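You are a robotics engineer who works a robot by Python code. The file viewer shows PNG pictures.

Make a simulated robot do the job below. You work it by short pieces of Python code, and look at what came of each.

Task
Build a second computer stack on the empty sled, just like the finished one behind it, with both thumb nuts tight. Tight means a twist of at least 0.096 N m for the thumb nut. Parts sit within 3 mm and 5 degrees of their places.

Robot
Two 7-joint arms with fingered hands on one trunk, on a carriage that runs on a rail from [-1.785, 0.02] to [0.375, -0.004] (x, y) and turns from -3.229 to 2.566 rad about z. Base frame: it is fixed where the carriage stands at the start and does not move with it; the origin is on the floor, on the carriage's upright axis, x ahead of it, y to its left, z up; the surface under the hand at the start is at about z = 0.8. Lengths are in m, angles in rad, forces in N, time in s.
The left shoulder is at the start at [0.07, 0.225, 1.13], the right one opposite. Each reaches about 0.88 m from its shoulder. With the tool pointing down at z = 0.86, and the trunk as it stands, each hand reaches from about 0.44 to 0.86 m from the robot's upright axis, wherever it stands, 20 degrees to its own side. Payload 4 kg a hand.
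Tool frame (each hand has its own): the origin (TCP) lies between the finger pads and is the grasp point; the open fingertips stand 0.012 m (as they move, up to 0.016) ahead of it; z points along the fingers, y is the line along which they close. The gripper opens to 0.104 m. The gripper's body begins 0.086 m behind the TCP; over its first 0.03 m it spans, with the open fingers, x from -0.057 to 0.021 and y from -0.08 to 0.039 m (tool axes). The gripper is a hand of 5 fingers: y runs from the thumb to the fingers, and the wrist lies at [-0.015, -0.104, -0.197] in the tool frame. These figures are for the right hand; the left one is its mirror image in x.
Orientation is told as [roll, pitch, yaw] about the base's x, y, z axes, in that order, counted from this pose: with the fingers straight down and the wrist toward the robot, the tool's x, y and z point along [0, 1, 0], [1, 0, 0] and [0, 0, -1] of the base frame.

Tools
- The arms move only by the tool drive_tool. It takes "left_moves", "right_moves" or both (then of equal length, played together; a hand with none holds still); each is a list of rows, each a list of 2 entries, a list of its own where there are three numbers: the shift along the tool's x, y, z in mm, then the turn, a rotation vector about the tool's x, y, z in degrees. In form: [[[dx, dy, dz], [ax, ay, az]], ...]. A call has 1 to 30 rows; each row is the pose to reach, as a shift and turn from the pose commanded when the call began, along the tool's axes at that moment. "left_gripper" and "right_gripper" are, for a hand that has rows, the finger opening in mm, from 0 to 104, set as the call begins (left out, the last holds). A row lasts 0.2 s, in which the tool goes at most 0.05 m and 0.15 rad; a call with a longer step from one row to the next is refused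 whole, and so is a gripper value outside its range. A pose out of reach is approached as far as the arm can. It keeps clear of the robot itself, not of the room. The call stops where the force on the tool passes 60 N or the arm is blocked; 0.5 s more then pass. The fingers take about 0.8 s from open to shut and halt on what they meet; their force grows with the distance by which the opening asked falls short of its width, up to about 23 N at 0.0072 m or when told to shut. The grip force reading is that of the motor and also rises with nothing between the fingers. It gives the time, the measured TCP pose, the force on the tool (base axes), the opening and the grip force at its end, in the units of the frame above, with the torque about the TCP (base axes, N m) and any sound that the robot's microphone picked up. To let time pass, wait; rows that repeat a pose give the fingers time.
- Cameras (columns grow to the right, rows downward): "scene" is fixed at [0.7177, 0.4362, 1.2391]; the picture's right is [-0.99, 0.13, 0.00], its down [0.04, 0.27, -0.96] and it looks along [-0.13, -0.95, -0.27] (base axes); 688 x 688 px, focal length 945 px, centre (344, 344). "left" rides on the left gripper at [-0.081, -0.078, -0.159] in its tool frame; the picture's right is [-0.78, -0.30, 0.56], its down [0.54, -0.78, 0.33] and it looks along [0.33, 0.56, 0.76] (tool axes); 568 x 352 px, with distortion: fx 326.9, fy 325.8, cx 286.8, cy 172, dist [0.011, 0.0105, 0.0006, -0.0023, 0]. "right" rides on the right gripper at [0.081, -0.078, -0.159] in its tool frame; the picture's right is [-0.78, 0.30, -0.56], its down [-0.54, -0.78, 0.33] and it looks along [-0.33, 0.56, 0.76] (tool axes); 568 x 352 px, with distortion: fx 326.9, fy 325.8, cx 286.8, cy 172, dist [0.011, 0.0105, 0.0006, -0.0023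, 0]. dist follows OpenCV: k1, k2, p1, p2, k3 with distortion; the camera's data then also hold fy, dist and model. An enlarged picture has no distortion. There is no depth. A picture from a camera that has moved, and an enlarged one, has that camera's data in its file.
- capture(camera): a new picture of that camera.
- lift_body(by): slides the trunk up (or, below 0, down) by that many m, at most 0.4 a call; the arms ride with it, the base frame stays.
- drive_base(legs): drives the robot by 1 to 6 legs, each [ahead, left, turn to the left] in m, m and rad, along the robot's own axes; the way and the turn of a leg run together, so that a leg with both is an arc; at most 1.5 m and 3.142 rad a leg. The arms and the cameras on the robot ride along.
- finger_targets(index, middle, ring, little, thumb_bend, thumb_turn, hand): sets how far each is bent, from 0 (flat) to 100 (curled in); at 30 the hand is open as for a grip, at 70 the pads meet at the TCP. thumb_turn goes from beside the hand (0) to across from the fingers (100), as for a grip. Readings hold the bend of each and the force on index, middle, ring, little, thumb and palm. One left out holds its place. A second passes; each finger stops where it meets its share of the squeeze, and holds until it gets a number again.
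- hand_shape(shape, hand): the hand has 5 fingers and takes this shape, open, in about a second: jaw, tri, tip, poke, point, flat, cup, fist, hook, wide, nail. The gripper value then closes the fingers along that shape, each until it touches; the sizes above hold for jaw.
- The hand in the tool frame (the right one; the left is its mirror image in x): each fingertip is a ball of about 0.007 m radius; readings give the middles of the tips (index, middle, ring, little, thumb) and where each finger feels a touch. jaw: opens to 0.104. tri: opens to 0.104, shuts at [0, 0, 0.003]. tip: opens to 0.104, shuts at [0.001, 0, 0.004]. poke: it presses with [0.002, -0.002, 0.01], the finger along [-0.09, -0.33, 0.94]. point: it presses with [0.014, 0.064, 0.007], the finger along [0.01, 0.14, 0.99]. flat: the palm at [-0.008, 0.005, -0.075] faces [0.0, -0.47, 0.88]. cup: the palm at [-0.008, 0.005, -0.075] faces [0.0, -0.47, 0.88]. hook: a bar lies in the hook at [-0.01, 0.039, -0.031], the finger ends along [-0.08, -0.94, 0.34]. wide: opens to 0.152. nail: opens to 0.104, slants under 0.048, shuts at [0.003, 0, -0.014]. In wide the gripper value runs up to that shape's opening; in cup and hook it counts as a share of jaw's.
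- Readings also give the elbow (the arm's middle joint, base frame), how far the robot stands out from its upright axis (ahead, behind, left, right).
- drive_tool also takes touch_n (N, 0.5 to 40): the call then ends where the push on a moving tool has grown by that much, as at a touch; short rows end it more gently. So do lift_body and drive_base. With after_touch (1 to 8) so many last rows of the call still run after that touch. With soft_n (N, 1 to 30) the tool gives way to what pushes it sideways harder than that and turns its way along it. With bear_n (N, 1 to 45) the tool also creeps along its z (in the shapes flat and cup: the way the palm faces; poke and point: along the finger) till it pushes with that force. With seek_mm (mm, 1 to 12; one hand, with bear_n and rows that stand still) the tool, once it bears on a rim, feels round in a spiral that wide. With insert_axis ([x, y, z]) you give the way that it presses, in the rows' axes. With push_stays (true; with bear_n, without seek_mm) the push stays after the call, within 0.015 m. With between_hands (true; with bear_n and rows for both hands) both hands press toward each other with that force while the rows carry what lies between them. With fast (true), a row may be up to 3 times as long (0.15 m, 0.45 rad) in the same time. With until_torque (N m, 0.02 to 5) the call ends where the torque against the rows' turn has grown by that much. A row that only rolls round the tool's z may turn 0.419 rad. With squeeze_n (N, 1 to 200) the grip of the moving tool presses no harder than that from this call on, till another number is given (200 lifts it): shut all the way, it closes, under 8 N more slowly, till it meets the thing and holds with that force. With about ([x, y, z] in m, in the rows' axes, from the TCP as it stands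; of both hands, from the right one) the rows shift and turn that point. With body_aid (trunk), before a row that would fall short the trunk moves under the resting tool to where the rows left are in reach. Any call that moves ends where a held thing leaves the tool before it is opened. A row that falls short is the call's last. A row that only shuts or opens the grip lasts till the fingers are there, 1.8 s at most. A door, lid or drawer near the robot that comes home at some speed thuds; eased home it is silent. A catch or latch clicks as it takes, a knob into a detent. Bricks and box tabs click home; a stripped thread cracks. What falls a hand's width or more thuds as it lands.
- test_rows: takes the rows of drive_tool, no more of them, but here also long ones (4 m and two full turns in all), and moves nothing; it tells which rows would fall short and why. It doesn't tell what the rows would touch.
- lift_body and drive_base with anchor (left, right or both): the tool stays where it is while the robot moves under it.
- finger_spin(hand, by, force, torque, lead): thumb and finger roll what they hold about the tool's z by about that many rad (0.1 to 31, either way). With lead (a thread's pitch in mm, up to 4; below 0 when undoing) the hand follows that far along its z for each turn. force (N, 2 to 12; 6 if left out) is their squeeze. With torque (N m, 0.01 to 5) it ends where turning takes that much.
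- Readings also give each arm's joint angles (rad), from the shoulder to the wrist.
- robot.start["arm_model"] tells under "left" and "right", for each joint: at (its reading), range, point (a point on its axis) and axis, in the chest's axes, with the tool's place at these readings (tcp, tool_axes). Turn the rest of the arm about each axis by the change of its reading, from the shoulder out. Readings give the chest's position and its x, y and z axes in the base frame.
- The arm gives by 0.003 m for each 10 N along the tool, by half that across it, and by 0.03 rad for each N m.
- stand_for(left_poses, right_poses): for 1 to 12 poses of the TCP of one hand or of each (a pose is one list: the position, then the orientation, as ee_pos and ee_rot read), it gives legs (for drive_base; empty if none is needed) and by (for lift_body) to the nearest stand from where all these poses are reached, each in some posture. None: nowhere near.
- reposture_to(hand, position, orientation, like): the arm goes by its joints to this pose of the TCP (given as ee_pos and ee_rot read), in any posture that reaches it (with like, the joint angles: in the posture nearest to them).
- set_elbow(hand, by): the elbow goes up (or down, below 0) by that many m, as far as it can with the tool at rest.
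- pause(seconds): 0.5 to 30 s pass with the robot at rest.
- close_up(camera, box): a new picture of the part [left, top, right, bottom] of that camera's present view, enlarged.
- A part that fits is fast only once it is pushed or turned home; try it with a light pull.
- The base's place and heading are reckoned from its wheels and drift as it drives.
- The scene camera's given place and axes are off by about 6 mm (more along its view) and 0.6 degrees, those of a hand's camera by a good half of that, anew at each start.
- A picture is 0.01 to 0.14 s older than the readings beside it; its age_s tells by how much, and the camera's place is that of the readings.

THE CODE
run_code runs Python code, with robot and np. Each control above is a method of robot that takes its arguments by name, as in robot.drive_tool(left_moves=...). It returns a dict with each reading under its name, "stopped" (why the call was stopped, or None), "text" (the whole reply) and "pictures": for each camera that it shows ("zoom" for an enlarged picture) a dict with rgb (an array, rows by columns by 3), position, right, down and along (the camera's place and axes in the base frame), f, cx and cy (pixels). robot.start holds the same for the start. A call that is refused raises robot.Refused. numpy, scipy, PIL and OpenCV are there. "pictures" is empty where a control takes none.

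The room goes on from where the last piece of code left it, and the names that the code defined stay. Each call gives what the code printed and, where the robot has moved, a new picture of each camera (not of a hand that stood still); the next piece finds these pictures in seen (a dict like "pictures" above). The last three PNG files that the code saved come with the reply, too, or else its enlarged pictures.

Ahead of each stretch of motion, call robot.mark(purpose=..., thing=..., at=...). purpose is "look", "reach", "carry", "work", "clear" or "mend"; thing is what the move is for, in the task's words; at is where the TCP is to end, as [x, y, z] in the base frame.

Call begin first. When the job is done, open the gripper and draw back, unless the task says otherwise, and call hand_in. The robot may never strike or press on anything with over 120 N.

Request:
begin()

```text
The code runs in /workdir/runs/start0.
time_s: 0.0
left_ee_pos: [0.6241, -0.0487, 1.2069]
left_ee_rot: [0.0, 0.0, 0.002]
left_contact_force: [0.2, -0.5, -0.4]
left_torque: [-0.02, -0.02, -0.02]
left_finger_gap: 0.1034
left_grip_force: 0.1
left_shape: jaw
left_bend: [30.0, 30.0, 30.0, 30.0, 30.0, 97.0]
left_finger forces: [0.0, 0.1, 0.1, 0.0, 0.1, 0.0]
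left_fingertips: [[-0.0058, 0.0583, 0.0036], [0.011, 0.0589, 0.0035], [0.0284, 0.0598, -0.0003], [0.0433, 0.0565, -0.0186], [-0.0009, -0.0602, 0.0018]]
left_joint angles: [1.707, -0.106, -0.775, 1.087, 0.661, -1.937, 0.794]
left_elbow: [0.4015, 0.1762, 1.1887]
right_ee_pos: [0.3598, -0.4732, 1.069]
right_ee_rot: [0.0, -0.001, 0.001]
right_contact_force: [-0.4, -0.4, 0.0]
right_torque: [0.0, 0.03, 0.0]
right_finger_gap: 0.1036
right_grip_force: 0.0
right_shape: jaw
right_bend: [30.0, 30.0, 30.0, 30.0, 30.0, 97.0]
right_finger forces: [0.0, 0.0, 0.0, 0.1, 0.1, 0.0]
right_fingertips: [[0.0064, 0.0577, 0.0026], [-0.0108, 0.0583, 0.0039], [-0.0273, 0.059, 0.0003], [-0.042, 0.0566, -0.0186], [0.0004, -0.0591, 0.0019]]
right_joint angles: [-0.136, 1.175, 0.986, 2.149, 1.422, -1.855, 0.248]
right_elbow: [0.0682, -0.5436, 1.015]
trunk travel left (down, up): [-0.625, 0.315]
robot x, y, heading: [0.0014, 0.0023, -0.002]
stands out: [0.699, 2.006, 0.286, 0.612]
chest position: [-0.0003, -0.0001, 1.1303]
chest axes: [[1.0, 0.0, 0.0], [0.0, 1.0, 0.0], [0.0, 0.0, 1.0]]
at 0 s; pictures: scene, right, left
```

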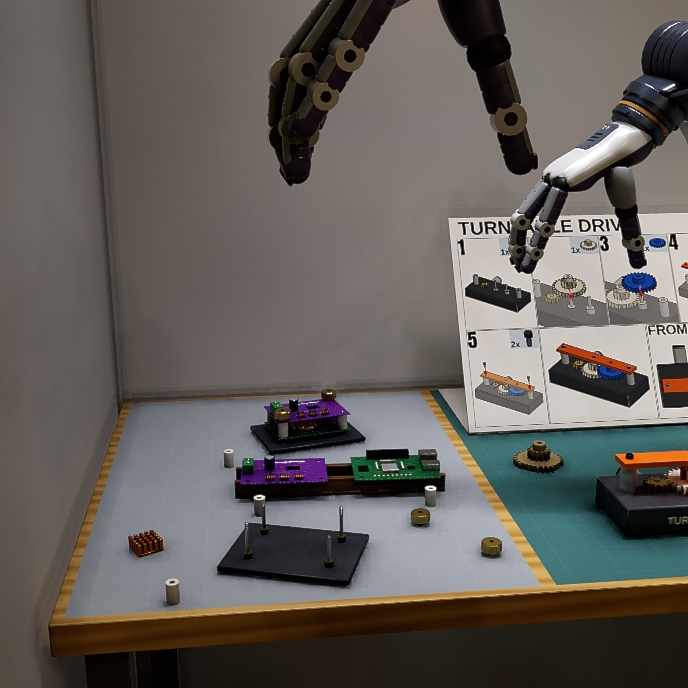

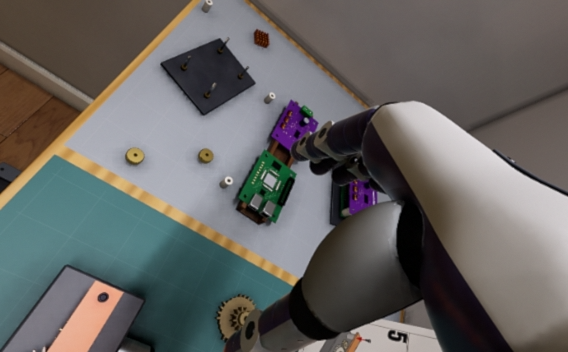

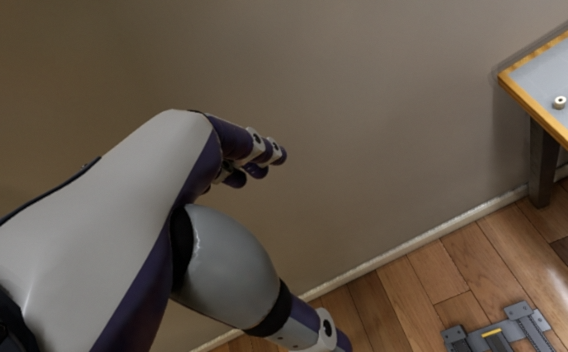

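```python
print(robot.start.keys())
for k,v in robot.start['pictures'].items():
    print(k,{a:b for a,b in v.items() if a!='rgb'})
print(robot.start['arm_model'])
from PIL import Image
import cv2
def save(p,name):
    Image.fromarray(np.asarray(p['rgb']).astype(np.uint8)).save(name)
Z={}
for n,b in dict(fin=[245,360,375,470],boards=[215,420,345,530],boards2=[335,420,465,530]).items():
    r=robot.close_up(camera='scene',box=b)
    Z[n]=r['pictures']['zoom']
    print(r['pictures']['zoom']['rgb'].shape,{a:b for a,b in Z[n].items() if a!='rgb'})
    save(Z[n],n+'.png')
```

```text
dict_keys(['stopped', 'text', 'time_s', 'left_ee_pos', 'left_ee_rot', 'left_contact_force', 'left_torque', 'left_finger_gap', 'left_grip_force', 'left_shape', 'left_bend', 'left_finger forces', 'left_fingertips', 'left_joint angles', 'left_elbow', 'right_ee_pos', 'right_ee_rot', 'right_contact_force', 'right_torque', 'right_finger_gap', 'right_grip_force', 'right_shape', 'right_bend', 'right_finger forces', 'right_fingertips', 'right_joint angles', 'right_elbow', 'trunk travel left (down, up)', 'robot x, y, heading', 'stands out', 'chest position', 'chest axes', 'pictures', 'arm_model'])
scene {'position': array([0.7177, 0.4362, 1.2391]), 'right': array([-0.9909,  0.1348,  0.    ]), 'down': array([ 0.0368,  0.2708, -0.9619]), 'along': array([-0.1297, -0.9531, -0.2733]), 'f': 945.1, 'cx': 344.0, 'cy': 344.0, 'age_s': 0.06}
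right {'position': array([ 0.2797, -0.3914,  1.228 ]), 'right': array([ 0.2974, -0.7756,  0.5569]), 'down': array([-0.7765, -0.5358, -0.3316]), 'along': array([ 0.5556, -0.3338, -0.7616]), 'f': 326.9, 'cx': 286.8, 'cy': 172.0, 'fy': 325.8, 'dist': array([ 0.011 ,  0.0105,  0.0006, -0.0023,  0.    ]), 'model': 'radial', 'age_s': 0.033}
left {'position': array([ 0.5452, -0.1301,  1.3647]), 'right': array([-0.2956, -0.7762, -0.5569]), 'down': array([-0.7767,  0.5347, -0.3329]), 'along': array([ 0.5562,  0.3341, -0.7609]), 'f': 326.9, 'cx': 286.8, 'cy': 172.0, 'fy': 325.8, 'dist': array([ 0.011 ,  0.0105,  0.0006, -0.0023,  0.    ]), 'model': 'radial', 'age_s': 0.043}
{'left': {'at': [1.70763, -0.10681, -0.77528, 1.08647, 0.66218, -1.93819, 0.79447], 'range': [[-1.15192, 2.96706], [-0.40143, 2.56563], [-2.56563, 2.56563], [0.03491, 2.51327], [-2.86234, 2.86234], [-2.00713, 2.00713], [-3.00197, 3.00197]], 'point': [[0.07, 0.155, 0.0], [0.07, 0.225, 0.0], [0.1704, 0.2141, 0.0138], [0.4015, 0.1748, 0.0601], [0.4519, 0.1113, 0.1256], [0.5187, -0.0335, 0.2737], [0.5518, -0.0335, 0.2297]], 'axis': [[0.0, -1.0, 0.0], [-0.1364, 0.0, 0.9907], [-0.985, 0.1065, -0.1356], [0.0201, -0.7101, -0.7038], [-0.307, 0.6656, -0.6803], [-0.5691, -0.7013, -0.4293], [-0.6016, -0.0007, 0.7988]], 'slides': [False, False, False, False, False, False, False], 'tcp': [0.6231, -0.0484, 0.0764], 'tool_axes': [[-0.0011, 1.0, 0.0], [1.0, 0.0011, -0.0002], [-0.0002, 0.0, -1.0]]}, 'right': {'at': [-0.13701, 1.1753, 0.98698, 2.14867, 1.42192, -1.85528, 0.24731], 'range': [[-1.15192, 2.96706], [-0.40143, 2.56563], [-2.56563, 2.56563], [0.03491, 2.51327], [-2.86234, 2.86234], [-2.00713, 2.00713], [-3.00197, 3.00197]], 'point': [[0.07, -0.155, 0.0], [0.07, -0.225, 0.0], [0.0646, -0.3191, -0.0389], [0.0651, -0.5452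, -0.116], [0.1301, -0.5401, -0.0346], [0.2551, -0.489, 0.1361], [0.2882, -0.489, 0.0921]], 'axis': [[0.0, -1.0, 0.0], [-0.9906, 0.0, 0.1365], [-0.0526, -0.9228, -0.3817], [-0.7571, -0.2124, 0.6178], [0.5742, 0.2347, 0.7843], [0.1959, -0.9696, 0.1467], [0.6018, 0.0007, -0.7987]], 'slides': [False, False, False, False, False, False, False], 'tcp': [0.3595, -0.4739, -0.0612], 'tool_axes': [[-0.0005, 1.0, 0.0006], [1.0, 0.0005, 0.0], [0.0, 0.0006, -1.0]]}}
(688, 688, 3) {'position': array([0.7177, 0.4362, 1.2391]), 'right': array([-0.9909,  0.1348,  0.    ]), 'down': array([ 0.0368,  0.2708, -0.9619]), 'along': array([-0.1297, -0.9531, -0.2733]), 'f': 5001.9, 'cx': 523.9, 'cy': -31.8, 'age_s': 0.06}
(688, 688, 3) {'position': array([0.7177, 0.4362, 1.2391]), 'right': array([-0.9909,  0.1348,  0.    ]), 'down': array([ 0.0368,  0.2708, -0.9619]), 'along': array([-0.1297, -0.9531, -0.2733]), 'f': 5001.9, 'cx': 682.7, 'cy': -349.3, 'age_s': 0.06}
(688, 688, 3) {'position': array([0.7177, 0.4362, 1.2391]), 'right': array([-0.9909,  0.1348,  0.    ]), 'down': array([ 0.0368,  0.2708, -0.9619]), 'along': array([-0.1297, -0.9531, -0.2733]), 'f': 5001.9, 'cx': 47.6, 'cy': -349.3, 'age_s': 0.06}
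at 0 s; pictures: fin.png, boards.png, boards2.png
```

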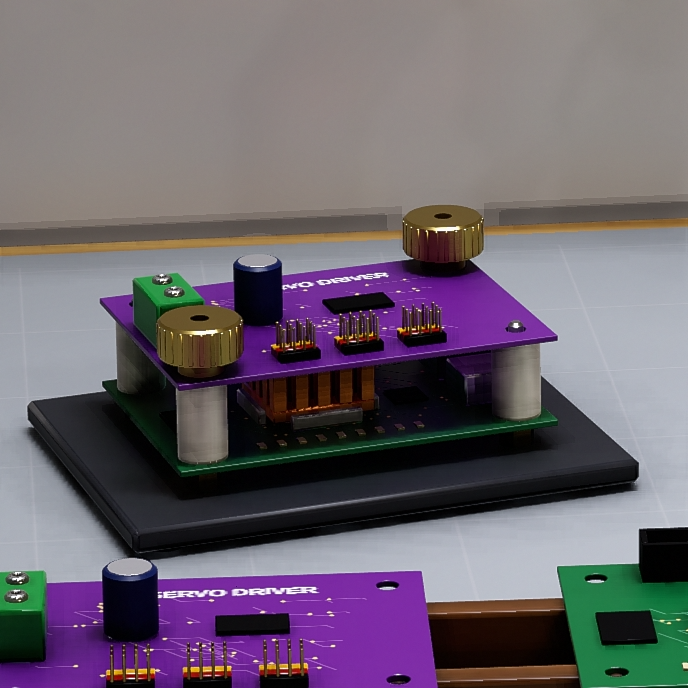

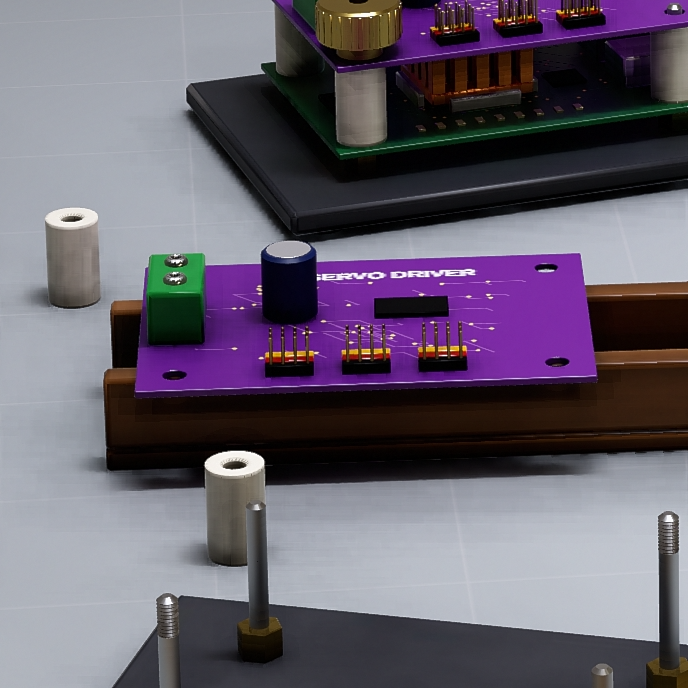

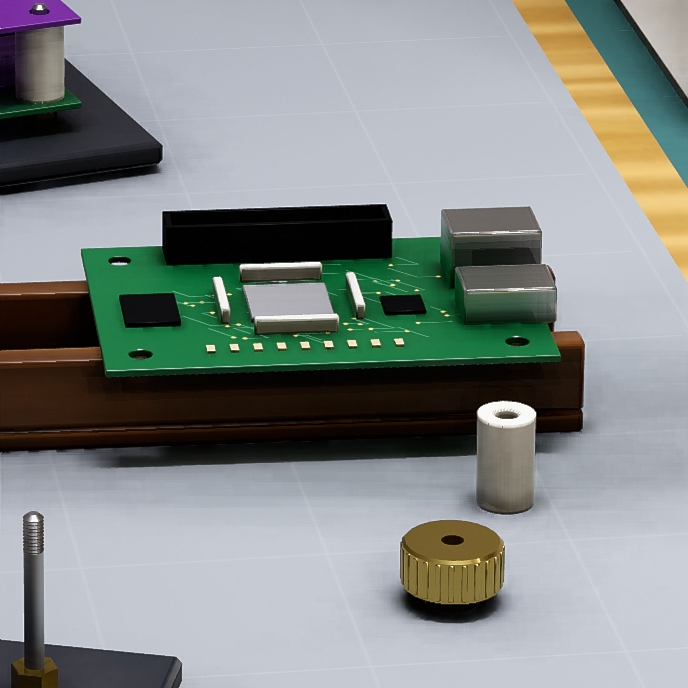

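```python
for n,b in dict(sled=[210,460,380,600],left=[110,510,220,620],nuts=[400,470,515,585]).items():
    r=robot.close_up(camera='scene',box=b)
    Z[n]=r['pictures']['zoom']
    print(r['pictures']['zoom']['rgb'].shape,{a:b for a,b in Z[n].items() if a in('f','cx','cy')})
    save(Z[n],n+'.png')
```

```text
(688, 688, 3) {'f': 3825.0, 'cx': 542.3, 'cy': -408.8}
(688, 688, 3) {'f': 5911.4, 'cx': 1463.6, 'cy': -1038.3}
(688, 688, 3) {'f': 5654.4, 'cx': -335.0, 'cy': -753.8}
at 0 s; pictures: sled.png, left.png, nuts.png
```

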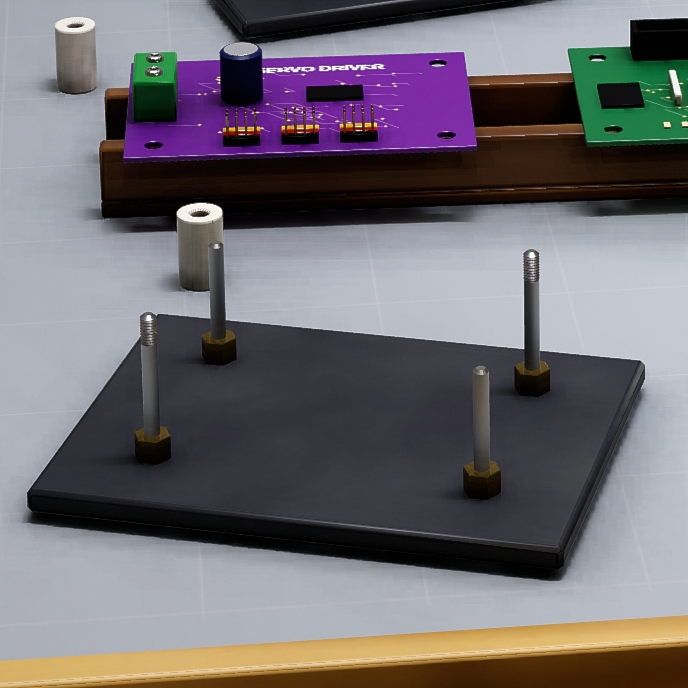

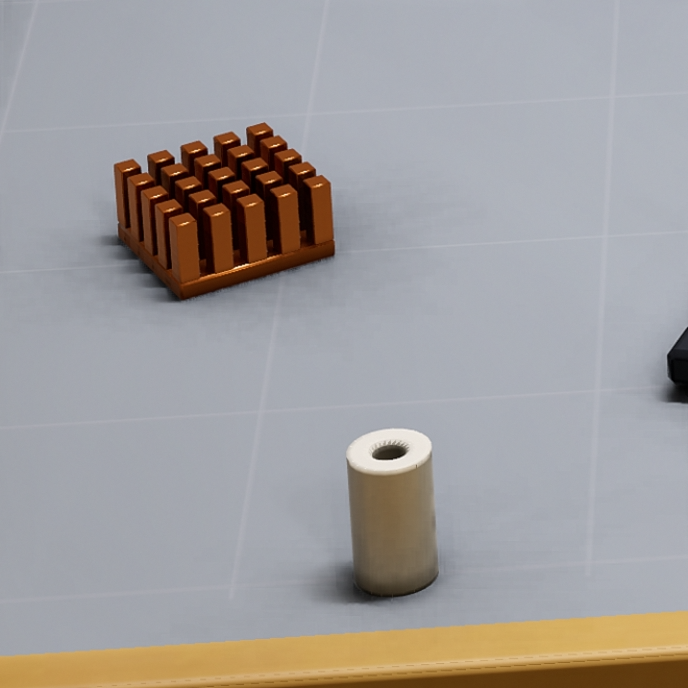

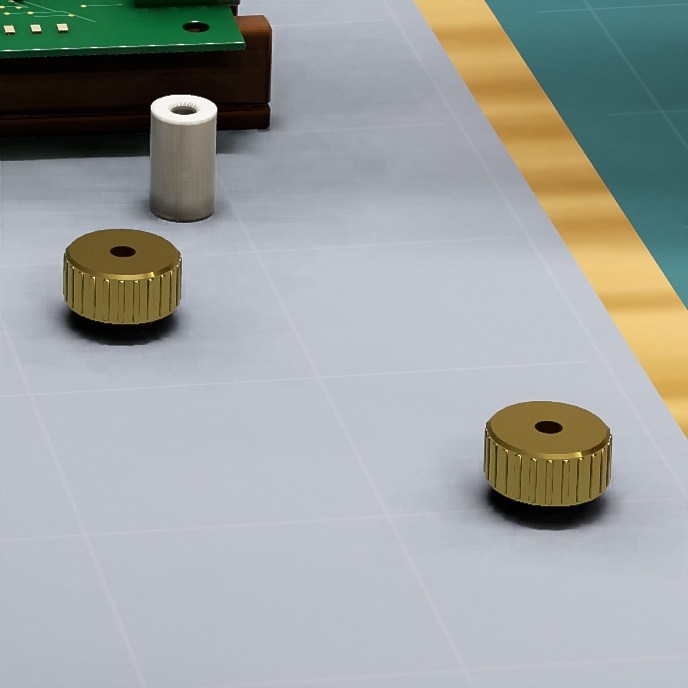

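```python
for n,b in dict(r1=[140,0,300,140],r2=[200,80,360,240],r3=[300,140,410,240]).items():
    r=robot.close_up(camera='right',box=b)
    Z[n]=r['pictures']['zoom']
    print(r['pictures']['zoom']['rgb'].shape,{a:b for a,b in Z[n].items() if a!='rgb'})
    save(Z[n],n+'.png')
```

```text
(351, 568, 3) {'position': array([ 0.2797, -0.3914,  1.228 ]), 'right': array([ 0.2974, -0.7756,  0.5569]), 'down': array([-0.7765, -0.5358, -0.3316]), 'along': array([ 0.5556, -0.3338, -0.7616]), 'f': 819.0, 'cx': 450.0, 'cy': 431.2, 'age_s': 0.033}
(351, 568, 3) {'position': array([ 0.2797, -0.3914,  1.228 ]), 'right': array([ 0.2974, -0.7756,  0.5569]), 'down': array([-0.7765, -0.5358, -0.3316]), 'along': array([ 0.5556, -0.3338, -0.7616]), 'f': 715.2, 'cx': 298.5, 'cy': 201.8, 'age_s': 0.033}
(351, 568, 3) {'position': array([ 0.2797, -0.3914,  1.228 ]), 'right': array([ 0.2974, -0.7756,  0.5569]), 'down': array([-0.7765, -0.5358, -0.3316]), 'along': array([ 0.5556, -0.3338, -0.7616]), 'f': 1144.5, 'cx': 45.0, 'cy': 112.3, 'age_s': 0.033}
at 0 s; pictures: r1.png, r2.png, r3.png
```

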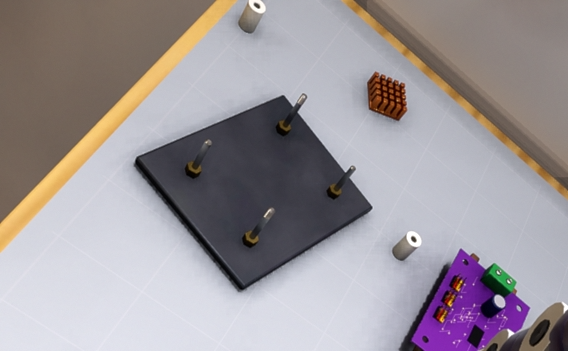

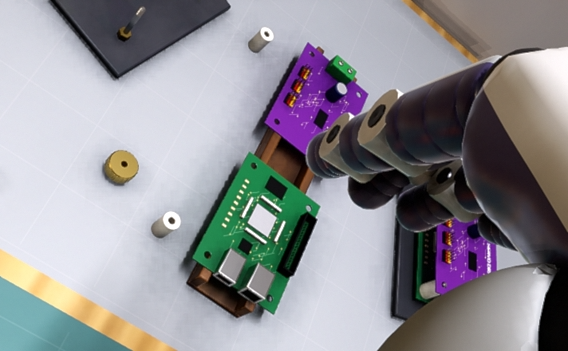

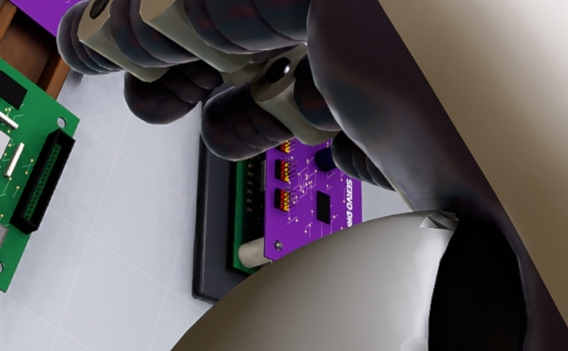

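```python
from scipy.spatial.transform import Rotation as Rot
np.set_printoptions(precision=4,suppress=True,linewidth=150)
def ray(p,uv):
    u,v=uv
    if 'dist' in p and p.get('dist') is not None:
        K=np.array([[p['f'],0,p['cx']],[0,p['fy'],p['cy']],[0,0,1]])
        x,y=cv2.undistortPoints(np.array([[[u,v]]],float),K,np.array(p['dist']))[0,0]
    else:
        x,y=(u-p['cx'])/p['f'],(v-p['cy'])/p['f']
    d=np.array(p['along'])+x*np.array(p['right'])+y*np.array(p['down'])
    return np.array(p['position']),d/np.linalg.norm(d)
def tri(*obs):
    A=np.zeros((3,3));b=np.zeros(3);rs=[]
    for p,uv in obs:
        o,d=ray(p,uv);M=np.eye(3)-np.outer(d,d);A+=M;b+=M@o;rs.append((o,M))
    X=np.linalg.solve(A,b)
    return X,[round(float(np.linalg.norm(M@(X-o))*1000),2) for o,M in rs]
def onz(p,uv,z):
    o,d=ray(p,uv);return o+d*(z-o[2])/d[2]
def proj(p,X):
    X=np.asarray(X,float)-p['position']
    x,y,z=X@p['right'],X@p['down'],X@p['along']
    if 'dist' in p and p.get('dist') is not None:
        K=np.array([[p['f'],0,p['cx']],[0,p['fy'],p['cy']],[0,0,1]])
        return cv2.projectPoints(np.array([[x,y,z]]),np.zeros(3),np.zeros(3),K,np.array(p['dist']))[0][0,0]
    return np.array([p['cx']+p['f']*x/z,p['cy']+p['f']*y/z])
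S=Z
pts={'A':[('sled',(148,314)),('r1',(303,95))],'B':[('sled',(217,244)),('r1',(353,168))],'C':[('sled',(531,251)),('r1',(271,210))],'D':[('sled',(481,368)),('r1',(208,142))],
'sledFL':[('sled',(28,492)),('r1',(284,96))],'sledBL':[('sled',(160,315)),('r1',(372,207))],'sledBR':[('sled',(645,362)),('r1',(243,288))],'sledFR':[('sled',(562,552)),('r1',(137,157))],
'sp1':[('left',(389,451)),('r1',(257,5))],'sp2':[('sled',(200,212)),('r1',(413,239))],'sp3':[('nuts',(183,109)),('r2',(172,221))],
'nut1':[('nuts',(123,251)),('r2',(124,163))],'nut2':[('nuts',(548,427))],
'hs':[('left',(222,173)),('r1',(390,94))],
'gFL':[('boards2',(105,372)),('r2',(251,152))],'gFR':[('boards2',(560,358)),('r2',(192,257))],
'pFL':[('boards',(135,392)),('r2',(308,42))],'pFR':[('boards',(597,378)),('r2',(265,122))],
}
for k,o in pts.items():
    if len(o)>1: print(k,*tri(*[(Z[a],b) for a,b in o]))
```

```text
A [ 0.7045 -0.3753  0.8428] [7.93, 7.93]
B [ 0.6865 -0.4256  0.8361] [8.64, 8.64]
C [ 0.6123 -0.398   0.8409] [7.29, 7.29]
D [ 0.6302 -0.3482  0.8364] [6.93, 6.93]
sledFL [ 0.7336 -0.3643  0.8054] [8.15, 8.15]
sledBL [ 0.7004 -0.4534  0.8045] [9.09, 9.09]
sledBR [ 0.5824 -0.4106  0.8024] [6.98, 6.98]
sledFR [ 0.6159 -0.3195  0.8045] [6.91, 6.91]
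sp1 [ 0.7721 -0.317   0.8195] [8.24, 8.24]
sp2 [ 0.6882 -0.4871  0.8165] [8.96, 8.96]
sp3 [ 0.5029 -0.4884  0.8124] [7.17, 7.17]
nut1 [ 0.5236 -0.4432  0.8072] [7.03, 7.03]
hs [ 0.8021 -0.4234  0.8103] [8.53, 8.53]
gFL [ 0.5825 -0.5162  0.8163] [8.97, 8.97]
gFR [ 0.4867 -0.5105  0.8143] [7.54, 7.54]
pFL [ 0.7072 -0.5207  0.8189] [9.77, 9.77]
pFR [ 0.6125 -0.5161  0.8172] [9.19, 9.19]
at 0 s; pictures: none, as the robot has not moved
```

```python
P0=robot.start['pictures']
for uv in [(378,270),(520,199),(250,338)]: print('baseboard',onz(P0['left'],uv,0.0))
for uv in [(50,626),(124,402),(553,587),(428,392),(686,585),(470,432),(686,424),(120,398)]: print('table',uv,onz(P0['scene'],uv,0.797))
print('left cam table corner',onz(P0['left'],(499,75),0.8), 'sp1',onz(P0['left'],(559,101),0.82))
AM=robot.start['arm_model']
def fk(hand,q,full=False):
    m=AM[hand];R=np.eye(3);t=np.zeros(3);pts=[];axs=[]
    for i in range(7):
        a=np.array(m['axis'][i]);a=a/np.linalg.norm(a);p=np.array(m['point'][i])
        pts.append(R@p+t);axs.append(R@a)
        Ri=Rot.from_rotvec(a*(q[i]-m['at'][i])).as_matrix()
        t=R@(p-Ri@p)+t;R=R@Ri
    tcp=R@np.array(m['tcp'])+t;Rt=R@np.array(m['tool_axes']).T
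    return (tcp,Rt,np.array(pts),np.array(axs)) if full else (tcp,Rt)
R0=np.array([[0,1,0],[1,0,0],[0,0,-1]],float).T
def Rtool(rpy): return Rot.from_euler('xyz',rpy).as_matrix()@R0
from scipy.optimize import least_squares
def ik(hand,p,R,base,q0):
    bx,by,th,cz=base
    Rb=Rot.from_euler('z',th).as_matrix()
    pl=Rb.T@(np.array(p)-np.array([bx,by,cz]));Rl=Rb.T@R
    rg=np.array(AM[hand]['range']);mid=rg.mean(1);half=(rg[:,1]-rg[:,0])/2
    def f(q):
        t,Rt=fk(hand,q)
        return np.r_[(t-pl)*100,Rot.from_matrix(Rt@Rl.T).as_rotvec()*30,0.3*((q-mid)/half)**3]
    s=least_squares(f,np.clip(q0,rg[:,0]+1e-3,rg[:,1]-1e-3),bounds=(rg[:,0],rg[:,1]))
    t,Rt,pts,axs=fk(hand,s.x,True)
    return s.x,np.linalg.norm(t-pl),np.min(np.minimum(s.x-rg[:,0],rg[:,1]-s.x)),Rb@pts[3]+[bx,by,cz]
d=np.radians
poses={'green':([0.534,-0.545,0.82],-93),'sledB':([0.66,-0.387,0.81],-111),'sledBup':([0.66,-0.387,0.88],-111),'purple':([0.66,-0.55,0.82],-93),
'hs':([0.80,-0.42,0.81],-75),'hs2':([0.80,-0.42,0.81],15),'sp1':([0.772,-0.317,0.81],-20),'sp4':([0.73,-0.62,0.81],-20),'sp3':([0.5,-0.488,0.81],-20),'nut2':([0.47,-0.37,0.81],-20),'post':([0.63,-0.35,0.87],-20)}
qs=np.array(robot.start['right_joint angles'])
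for base in [(0.2,0,d(-20),1.13),(0.2,0,d(-35),1.13),(0.2,0,d(-35),1.23),(0.25,0,d(-30),1.25),(0.15,0,d(-25),1.2),(0.3,0,d(-45),1.25)]:
    print(np.array(base))
    for k,(p,y) in poses.items():
        q,e,m,el=ik('right',p,Rtool([0,0,d(y)]),base,qs)
        print('  ',k,np.round(q,2),round(e*1000,1),round(m,2),np.round(el,2))
```

```text
baseboard [0.8681 0.2434 0.    ]
baseboard [ 0.8705 -0.3303  0.    ]
baseboard [0.8526 0.9578 0.    ]
table (50, 626) [ 0.8672 -0.2852  0.797 ]
table (124, 402) [ 0.855  -0.8513  0.797 ]
table (553, 587) [ 0.4295 -0.2887  0.797 ]
table (428, 392) [ 0.4214 -0.8364  0.797 ]
table (686, 585) [ 0.3094 -0.2759  0.797 ]
table (470, 432) [ 0.4029 -0.6724  0.797 ]
table (686, 424) [ 0.113  -0.6623  0.797 ]
table (120, 398) [ 0.8622 -0.8696  0.797 ]
left cam table corner [ 0.8739 -0.3106  0.8   ] sp1 [ 0.7727 -0.3306  0.82  ]
[ 0.2     0.     -0.3491  1.13  ]
   green [ 1.36  1.11 -1.66  1.93  0.84 -1.7   2.15] 0.0 0.31 [ 0.24 -0.57  1.09]
   sledB [ 1.62  0.41 -2.02  1.49  1.36 -1.72  2.68] 0.0 0.28 [ 0.45 -0.46  1.14]
   sledBup [ 1.83  0.41 -2.1   1.55  1.52 -1.73  2.65] 0.0 0.28 [ 0.44 -0.45  1.2 ]
   purple [ 1.44  0.77 -1.7   1.46  0.91 -1.61  2.03] 0.0 0.39 [ 0.35 -0.53  1.09]
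   hs [ 1.37  0.32 -1.59  1.06  0.8  -1.52  1.79] 0.0 0.49 [ 0.46 -0.43  1.06]
   hs2 [ 1.09  0.56 -1.05  1.15  1.2  -0.98 -0.17] 0.0 0.96 [ 0.38 -0.48  1.  ]
   sp1 [ 1.18  0.52 -1.37  1.55  0.66 -1.23  1.1 ] 0.0 0.77 [ 0.4  -0.47  1.02]
   sp4 [ 1.04  0.81 -0.97  1.11  1.02 -0.94  0.24] 0.0 1.06 [ 0.31 -0.53  1.01]
   sp3 [ 0.39  1.47 -0.77  2.2   0.72 -0.89  0.98] 0.0 0.31 [ 0.1  -0.56  1.09]
   nut2 [ 0.51  1.33 -1.01  2.51  0.43 -1.23  1.28] 0.1 0.0 [ 0.13 -0.56  1.05]
   post [ 1.29  0.93 -1.45  2.13  0.76 -1.34  1.26] 0.0 0.39 [ 0.3  -0.55  1.07]
[ 0.2     0.     -0.6109  1.13  ]
   green [ 1.47  0.7  -1.77  1.7   0.89 -1.63  2.1 ] 0.0 0.37 [ 0.23 -0.55  1.1 ]
   sledB [ 1.54  0.04 -1.94  1.17  1.29 -1.73  2.49] 0.0 0.27 [ 0.41 -0.41  1.11]
   sledBup [ 1.74  0.04 -2.01  1.24  1.48 -1.74  2.47] 0.0 0.27 [ 0.41 -0.41  1.18]
   purple [ 1.42  0.34 -1.67  1.14  0.89 -1.56  1.89] 0.0 0.44 [ 0.34 -0.49  1.08]
   hs [ 1.32 -0.21 -1.44  0.5   0.64 -1.37  1.51] 0.1 0.19 [ 0.44 -0.33  1.05]
   hs2 [ 1.24  0.1  -1.18  0.7   1.34 -0.93 -0.41] 0.0 0.5 [ 0.39 -0.42  1.03]
   sp1 [ 1.22  0.13 -1.41  1.25  0.7  -1.15  0.95] 0.0 0.53 [ 0.38 -0.43  1.02]
   sp4 [ 1.21  0.32 -1.05  0.69  1.04 -0.9   0.02] 0.0 0.65 [ 0.33 -0.48  1.02]
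   sp3 [ 0.88  1.05 -1.13  2.03  0.77 -1.06  0.77] 0.0 0.48 [ 0.09 -0.54  1.02]
   nut2 [ 0.91  0.97 -1.32  2.34  0.53 -1.29  1.13] 0.0 0.18 [ 0.11 -0.54  1.01]
   post [ 1.36  0.56 -1.51  1.9   0.8  -1.29  1.16] 0.0 0.61 [ 0.27 -0.53  1.07]
[ 0.2     0.     -0.6109  1.23  ]
   green [ 1.1   0.65 -1.53  1.55  0.6  -1.6   2.03] 0.0 0.41 [ 0.23 -0.52  1.1 ]
   sledB [ 1.22  0.   -1.73  0.98  0.91 -1.73  2.4 ] 0.0 0.28 [ 0.4  -0.39  1.11]
   sledBup [ 1.45  0.03 -1.89  1.13  1.2  -1.74  2.48] 0.0 0.27 [ 0.41 -0.41  1.18]
   purple [ 1.13  0.26 -1.41  0.95  0.55 -1.49  1.81] 0.0 0.52 [ 0.34 -0.45  1.09]
   hs [ 1.18 -0.36 -1.28  0.13  0.4  -1.09  1.48] 10.4 0.04 [ 0.44 -0.28  1.12]
   hs2 [ 1.16 -0.1  -1.06  0.26  1.39 -0.78 -0.78] 0.5 0.22 [ 0.41 -0.36  1.1 ]
   sp1 [ 1.02  0.06 -1.35  1.07  0.52 -0.99  0.89] 0.0 0.46 [ 0.37 -0.39  1.06]
   sp4 [ 1.17  0.11 -0.92  0.2   1.11 -0.66 -0.32] 0.8 0.17 [ 0.38 -0.42  1.11]
   sp3 [ 0.56  0.92 -0.98  1.87  0.57 -0.93  0.69] 0.0 0.64 [ 0.08 -0.51  1.05]
   nut2 [ 0.45  0.86 -1.08  2.15  0.27 -1.16  0.96] 0.0 0.36 [ 0.08 -0.49  1.02]
   post [ 1.    0.52 -1.36  1.8   0.53 -1.24  1.05] 0.0 0.72 [ 0.25 -0.5   1.07]
[ 0.25    0.     -0.5236  1.25  ]
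   green [ 0.19  0.1  -0.03  1.76 -0.47 -1.63  1.03] 0.0 0.38 [ 0.25 -0.3   0.92]
   sledB [ 0.44 -0.16 -0.4   1.32 -0.63 -1.91  1.66] 0.0 0.09 [ 0.37 -0.25  0.96]
   sledBup [ 0.47 -0.26 -0.29  1.46 -0.81 -2.01  1.45] 0.0 0.0 [ 0.39 -0.23  0.97]
   purple [ 0.55  0.14 -0.34  1.29 -0.33 -1.62  1.3 ] 0.0 0.39 [ 0.34 -0.36  0.97]
   hs [ 1.05  0.07 -1.35  0.85  0.4  -1.4   1.69] 0.0 0.47 [ 0.45 -0.38  1.08]
   hs2 [ 0.94  0.32 -1.06  0.94  1.16 -0.81 -0.37] 0.0 0.72 [ 0.39 -0.44  1.06]
   sp1 [ 0.86  0.3  -1.25  1.39  0.38 -1.1   0.97] 0.0 0.7 [ 0.38 -0.43  1.04]
   sp4 [ 0.89  0.51 -0.89  0.87  0.91 -0.77  0.05] 0.0 0.84 [ 0.33 -0.49  1.07]
   sp3 [ 0.29  1.14 -0.86  1.99  0.47 -0.8   0.83] 0.0 0.52 [ 0.1  -0.52  1.1 ]
   nut2 [ 0.16  1.05 -0.94  2.26  0.12 -1.05  1.08] 0.0 0.25 [ 0.09 -0.5   1.07]
   post [ 0.83  0.73 -1.28  2.01  0.42 -1.26  1.11] 0.0 0.51 [ 0.27 -0.51  1.07]
[ 0.15    0.     -0.4363  1.2   ]
   green [ 0.42  0.02  0.02  1.59 -0.58 -1.7   0.99] 0.0 0.31 [ 0.26 -0.31  0.9 ]
   sledB [ 1.33  0.14 -1.8   0.99  1.08 -1.72  2.44] 0.0 0.29 [ 0.4  -0.4   1.12]
   sledBup [ 1.54  0.17 -1.94  1.12  1.3  -1.73  2.47] 0.0 0.28 [ 0.41 -0.41  1.18]
   purple [ 1.22  0.42 -1.47  0.98  0.69 -1.51  1.85] 0.0 0.5 [ 0.34 -0.47  1.09]
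   hs [ 1.24 -0.22 -1.2   0.13  0.42 -1.14  1.46] 9.4 0.1 [ 0.44 -0.28  1.1 ]
   hs2 [ 1.17  0.09 -0.99  0.37  1.31 -0.83 -0.66] 0.1 0.33 [ 0.4  -0.38  1.08]
   sp1 [ 1.07  0.2  -1.29  1.08  0.57 -1.04  0.9 ] 0.0 0.6 [ 0.37 -0.4   1.04]
   sp4 [ 1.14  0.33 -0.87  0.4   1.01 -0.75 -0.15] 0.1 0.37 [ 0.35 -0.45  1.08]
   sp3 [ 0.58  1.08 -0.96  1.92  0.61 -0.95  0.83] 0.0 0.59 [ 0.09 -0.54  1.06]
   nut2 [ 0.55  0.99 -1.1   2.2   0.34 -1.2   1.13] 0.0 0.31 [ 0.1  -0.53  1.03]
   post [ 1.1   0.66 -1.37  1.81  0.62 -1.25  1.12] 0.0 0.7 [ 0.27 -0.51  1.08]
[ 0.3     0.     -0.7854  1.25  ]
   green [ 0.28  0.12 -0.34  1.69 -0.38 -1.63  1.08] 0.0 0.37 [ 0.24 -0.31  0.93]
   sledB [ 0.52 -0.16 -0.78  1.27 -0.38 -1.95  1.78] 0.0 0.06 [ 0.37 -0.29  0.97]
   sledBup [ 0.46 -0.32 -0.55  1.41 -0.72 -2.01  1.48] 0.1 0.0 [ 0.38 -0.24  0.97]
   purple [ 1.05  0.29 -1.43  1.2   0.48 -1.53  1.84] 0.0 0.48 [ 0.34 -0.47  1.09]
   hs [ 1.05 -0.17 -1.43  0.76  0.38 -1.34  1.63] 0.0 0.23 [ 0.45 -0.36  1.09]
   hs2 [ 1.02  0.08 -1.24  0.82  1.26 -0.79 -0.48] 0.0 0.48 [ 0.39 -0.42  1.08]
   sp1 [ 0.89  0.1  -1.38  1.33  0.4  -1.06  0.9 ] 0.0 0.5 [ 0.37 -0.41  1.04]
   sp4 [ 1.02  0.25 -1.08  0.7   1.03 -0.72 -0.08] 0.0 0.65 [ 0.35 -0.46  1.08]
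   sp3 [ 0.44  0.92 -0.94  1.93  0.58 -0.87  0.53] 0.0 0.59 [ 0.08 -0.47  1.06]
   nut2 [ 0.26  0.89 -1.01  2.22  0.22 -1.05  0.8 ] 0.0 0.3 [ 0.06 -0.44  1.03]
   post [ 0.86  0.53 -1.35  1.96  0.43 -1.25  0.97] 0.0 0.55 [ 0.25 -0.48  1.06]
at 0 s; pictures: none, as the robot has not moved
```

```python
import pickle
def mosaic(cam,box,mag=6.0):
    """high-res undistorted pinhole picture of box (in the camera's pixels), from close_up tiles"""
    W,H=(688,688) if cam=='scene' else (568,352)
    f0=945.1 if cam=='scene' else 326.9
    c0=(344,344) if cam=='scene' else (286.8,172)
    tw,th=W/mag,H/mag
    l,t,r,b=box
    nx=max(1,int(np.ceil((r-l-tw)/(tw*0.88)))+1);ny=max(1,int(np.ceil((b-t-th)/(th*0.88)))+1)
    xs=np.linspace(l,r-tw,nx) if nx>1 else [(l+r-tw)/2]
    ys=np.linspace(t,b-th,ny) if ny>1 else [(t+b-th)/2]
    F=f0*mag;cx=(c0[0]-l)*mag;cy=(c0[1]-t)*mag
    ow,oh=int((r-l)*mag),int((b-t)*mag)
    acc=np.zeros((oh,ow,3));wt=np.zeros((oh,ow))
    for y in ys:
        for x in xs:
            x=min(max(x,0),W-tw);y=min(max(y,0),H-th)
            z=robot.close_up(camera=cam,box=[float(x),float(y),float(x+tw),float(y+th)])['pictures']['zoom']
            s=F/z['f'];M=np.array([[s,0,cx-s*z['cx']],[0,s,cy-s*z['cy']]])
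            h,w=z['rgb'].shape[:2]
            wy=np.minimum(np.arange(h),np.arange(h)[::-1]);wx=np.minimum(np.arange(w),np.arange(w)[::-1])
            ww=np.clip(np.minimum.outer(wy,wx)-1,0,20).astype(np.float32)
            im=cv2.warpAffine(np.asarray(z['rgb']).astype(np.float32),M,(ow,oh),flags=cv2.INTER_CUBIC,borderMode=cv2.BORDER_REPLICATE)
            ww=cv2.warpAffine(ww,M,(ow,oh))
            acc+=im*ww[...,None];wt+=ww
    rgb=np.clip(acc/np.maximum(wt,1e-6)[...,None],0,255).astype(np.uint8)
    return dict(rgb=rgb,position=z['position'],right=z['right'],down=z['down'],along=z['along'],f=F,cx=cx,cy=cy,cam=cam)
def crop(p,box,s=1.0):
    l,t,r,b=[int(round(v)) for v in box]
    M=np.array([[s,0,-l*s],[0,s,-t*s]],float)
    q=dict(p);q['rgb']=cv2.warpAffine(np.asarray(p['rgb']),M,(int((r-l)*s),int((b-t)*s)),flags=cv2.INTER_CUBIC)
    q['f']=p['f']*s;q['cx']=(p['cx']-l)*s;q['cy']=(p['cy']-t)*s
    return q
V={}
V['R0']=mosaic('right',[110,0,400,240])
V['S0']=mosaic('scene',[110,375,520,615])
print(V['R0']['rgb'].shape,V['S0']['rgb'].shape)
save(crop(V['R0'],[650,520,1300,1400]),'a.png')
save(crop(V['R0'],[250,0,1100,760]),'b.png')
```

```text
(1440, 1740, 3) (1440, 2460, 3)
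at 0 s; pictures: a.png, b.png
```

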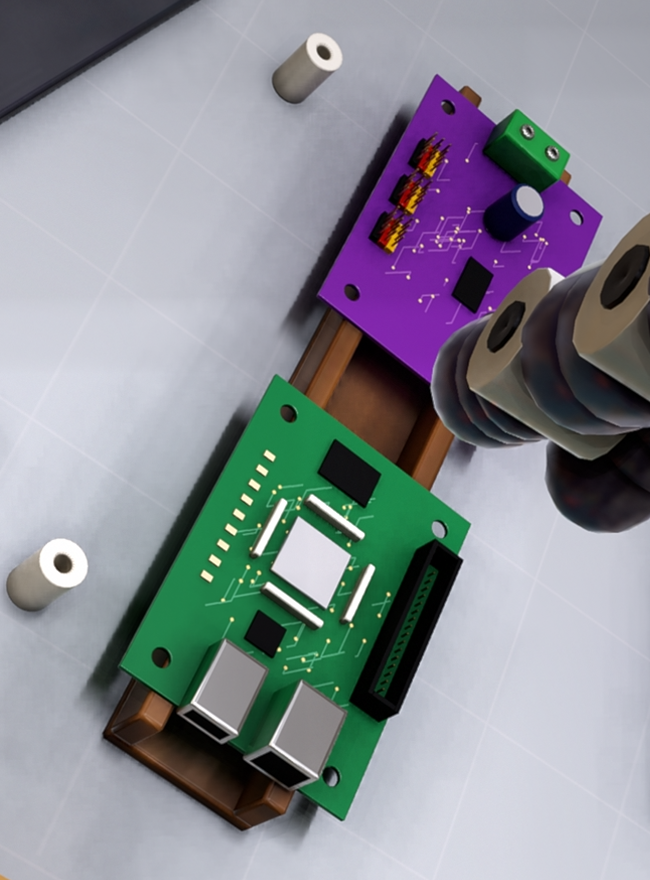

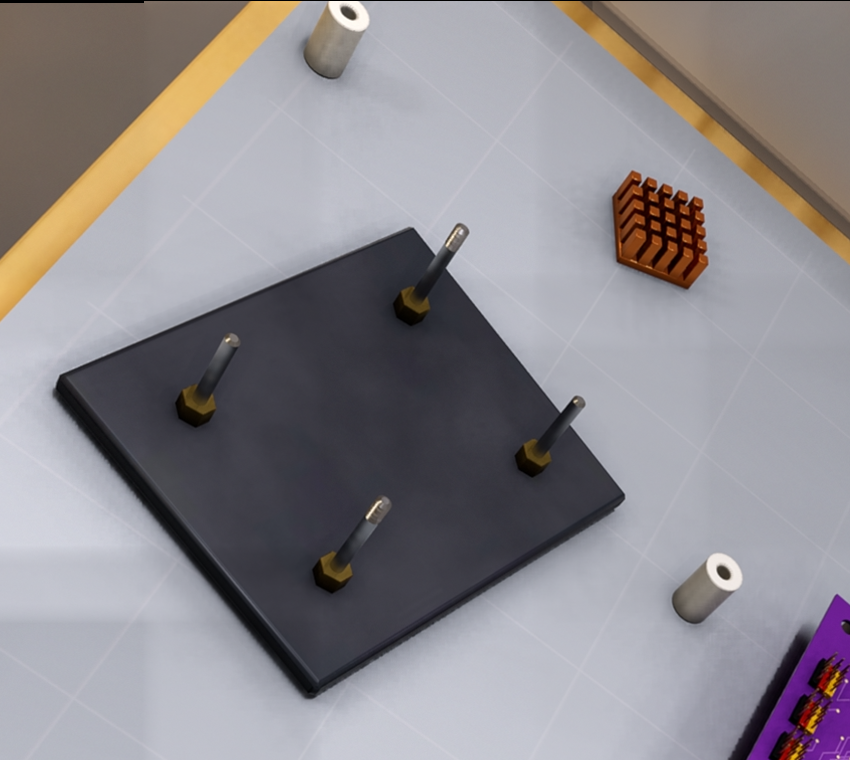

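```python
save(crop(V['S0'],[820,60,1560,500],1.6),'a.png')
V['S0h']=mosaic('scene',[500,150,670,290])
save(V['S0h'],'b.png')
V['S0l']=mosaic('scene',[255,30,555,200])
save(crop(V['S0l'],[0,0,1800,1020],0.6),'c.png')
st=robot.start
for h,k in (('right','S0h'),('left','S0l')):
    R=Rtool(st[h+'_ee_rot']);p=np.array(st[h+'_ee_pos'])
    print(h,[proj(V[k],p+R@np.array(t)) for t in st[h+'_fingertips']])
print(st['right_ee_pos'],st['right_ee_rot'],st['right_fingertips'],st['right_joint angles'])
print(repr(st['pictures']['right']['position'][0]))
```

```text
right [array([116.7346, 627.9175]), array([ 81.2667, 617.2682]), array([ 49.039 , 579.6224]), array([ 42.1991, 457.2512]), array([767.5407, 601.2663])]
left [array([167.3242, 710.7528]), array([175.3778, 724.6356]), array([180.019 , 692.5267]), array([234.6454, 459.6006]), array([1534.7808,  679.9917])]
[0.3598, -0.4732, 1.069] [0.0, -0.001, 0.001] [[0.0064, 0.0577, 0.0026], [-0.0108, 0.0583, 0.0039], [-0.0273, 0.059, 0.0003], [-0.042, 0.0566, -0.0186], [0.0004, -0.0591, 0.0019]] [-0.136, 1.175, 0.986, 2.149, 1.422, -1.855, 0.248]
np.float64(0.2797)
at 0 s; pictures: a.png, b.png, c.png
```

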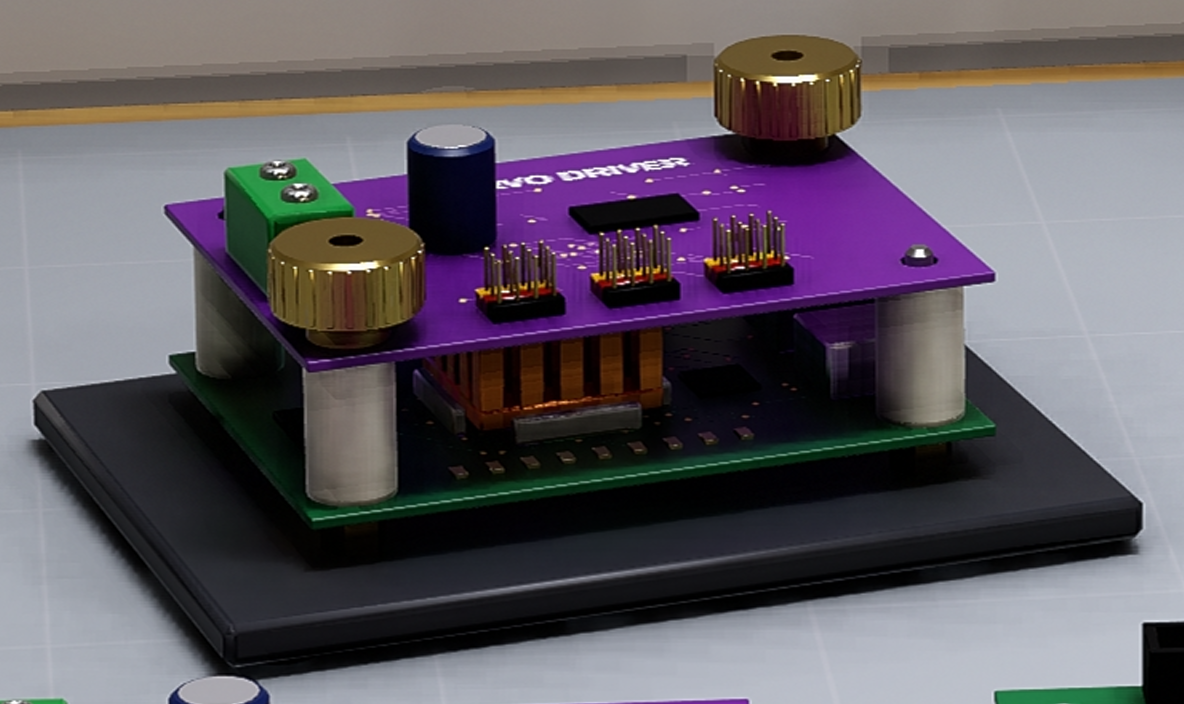

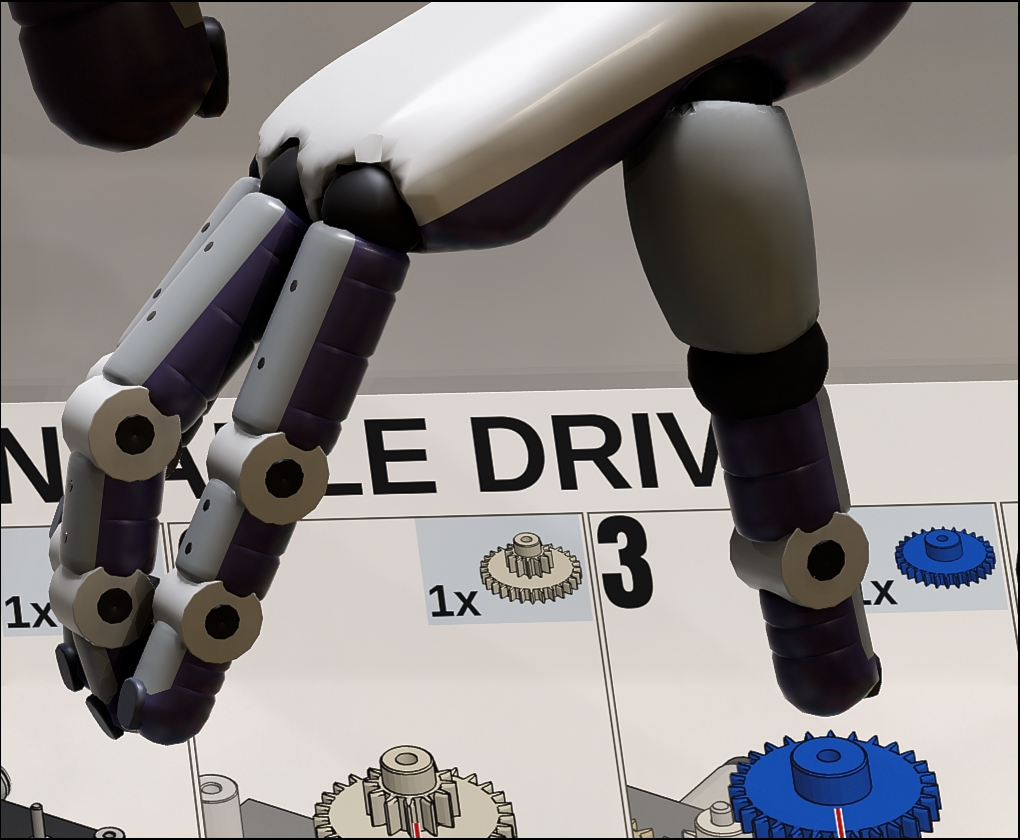

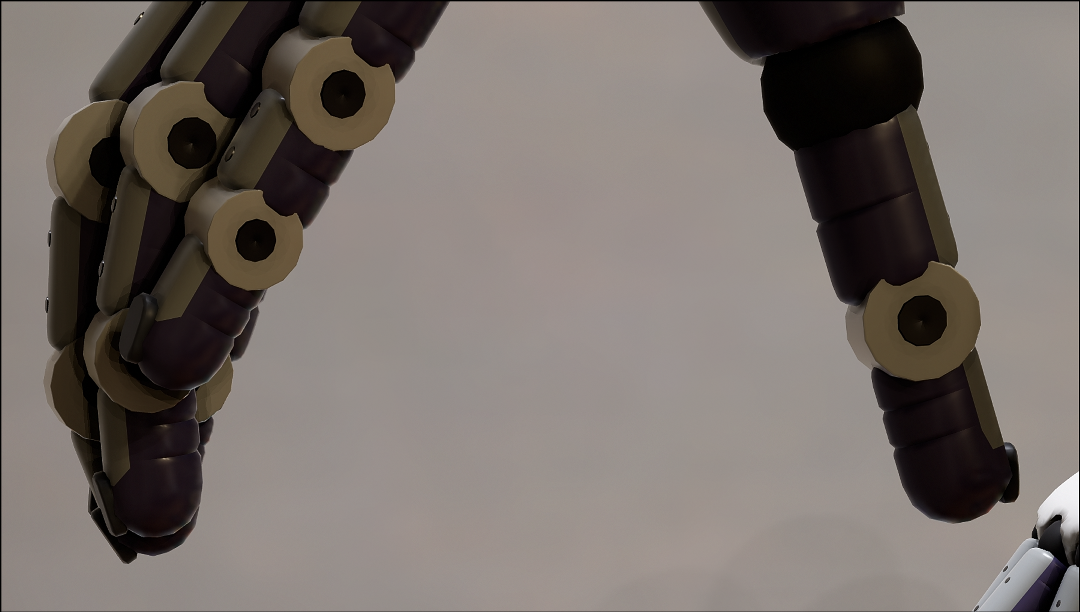

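```python
robot.mark(purpose='reach',thing='green board',at=[0.275,-0.59,1.069])
r=robot.drive_base(legs=[[0.197,0.03,-0.52]],anchor='left')
print(r['text'])
last=r
```

```text
time_s: 5.1
left_ee_pos: [0.6232, -0.0497, 1.2059]
left_ee_rot: [-0.003, -0.002, 0.001]
left_contact_force: [-0.2, -0.8, -0.2]
left_torque: [-0.04, 0.05, 0.01]
left_finger_gap: 0.1037
left_grip_force: 0.0
left_shape: jaw
left_bend: [30.0, 30.0, 30.0, 30.0, 30.0, 97.0]
left_finger forces: [0.0, 0.0, 0.1, 0.0, 0.0, 0.0]
left_fingertips: [[-0.0058, 0.0583, 0.0036], [0.011, 0.0589, 0.0035], [0.0284, 0.0598, -0.0003], [0.0433, 0.0565, -0.0186], [-0.0009, -0.0602, 0.0018]]
left_joint angles: [2.342, 0.74, -1.445, 2.094, 1.759, -2.016, 1.796]
left_elbow: [0.6393, 0.2486, 1.3166]
right_ee_pos: [0.2704, -0.5924, 1.0696]
right_ee_rot: [0.0, 0.0, -0.523]
right_contact_force: [0.2, 0.1, 0.6]
right_torque: [-0.01, -0.02, -0.02]
right_finger_gap: 0.1036
right_grip_force: 0.0
right_shape: jaw
right_bend: [30.0, 30.0, 30.0, 30.0, 30.0, 97.0]
right_finger forces: [0.1, 0.1, 0.0, 0.1, 0.1, 0.0]
right_fingertips: [[0.0064, 0.0577, 0.0026], [-0.0108, 0.0583, 0.0039], [-0.0273, 0.059, 0.0003], [-0.042, 0.0566, -0.0186], [0.0004, -0.0591, 0.0019]]
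right_joint angles: [-0.138, 1.173, 0.986, 2.15, 1.421, -1.855, 0.246]
right_elbow: [-0.0176, -0.5055, 1.0167]
trunk travel left (down, up): [-0.626, 0.314]
robot x, y, heading: [0.1967, -0.0049, -0.521]
stands out: [0.458, 1.981, 0.507, 1.188]
chest position: [0.1961, -0.002, 1.1312]
chest axes: [[0.8665, -0.4992, -0.0001], [0.4992, 0.8665, -0.0003], [0.0002, 0.0002, 1.0]]
at 5 s; pictures: scene, right
```

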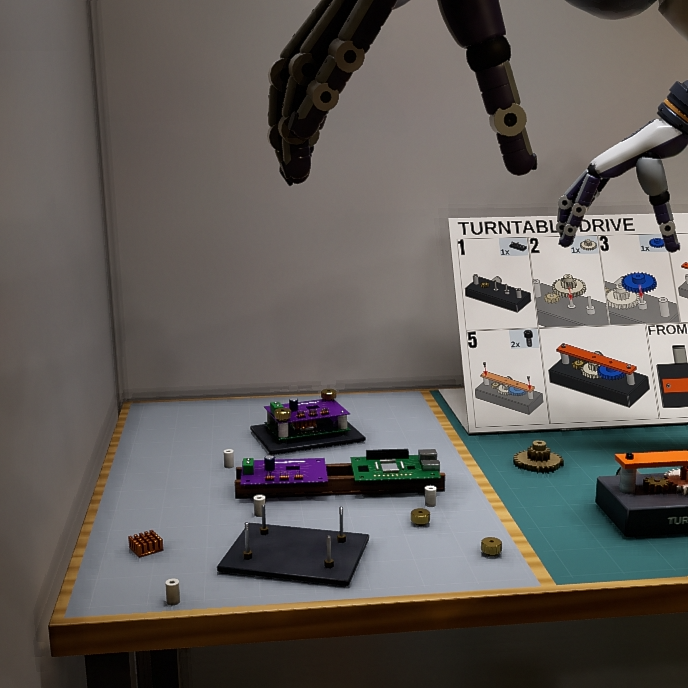

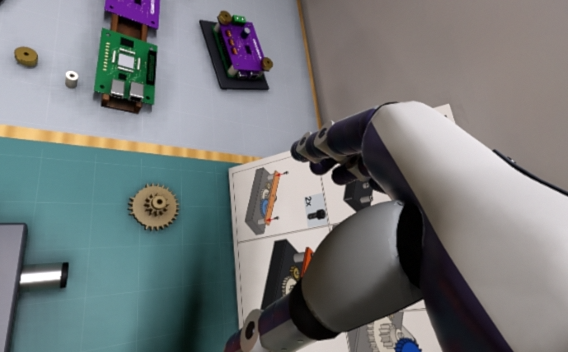

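```python
V['R1']=mosaic('right',[0,0,290,120]);V['R1']['st']=last
V['S1h']=mosaic('scene',[545,130,688,260]);V['S1h']['st']=last
V['S1l']=mosaic('scene',[255,30,555,200]);V['S1l']['st']=last
save(crop(V['R1'],[1150,30,1720,580],1.6),'a.png')
save(crop(V['R1'],[0,0,1050,720],1),'b.png')
save(V['S1h'],'c.png')
print({a:b for a,b in V['R1'].items() if a not in('rgb','st')})
```

```text
{'position': array([ 0.2441, -0.4809,  1.2299]), 'right': array([-0.1301, -0.8219,  0.5545]), 'down': array([-0.9396, -0.0765, -0.3338]), 'along': array([ 0.3167, -0.5644, -0.7623]), 'f': 1961.3999999999999, 'cx': 1720.8000000000002, 'cy': 1032.0, 'cam': 'right'}
at 5 s; pictures: a.png, b.png, c.png
```

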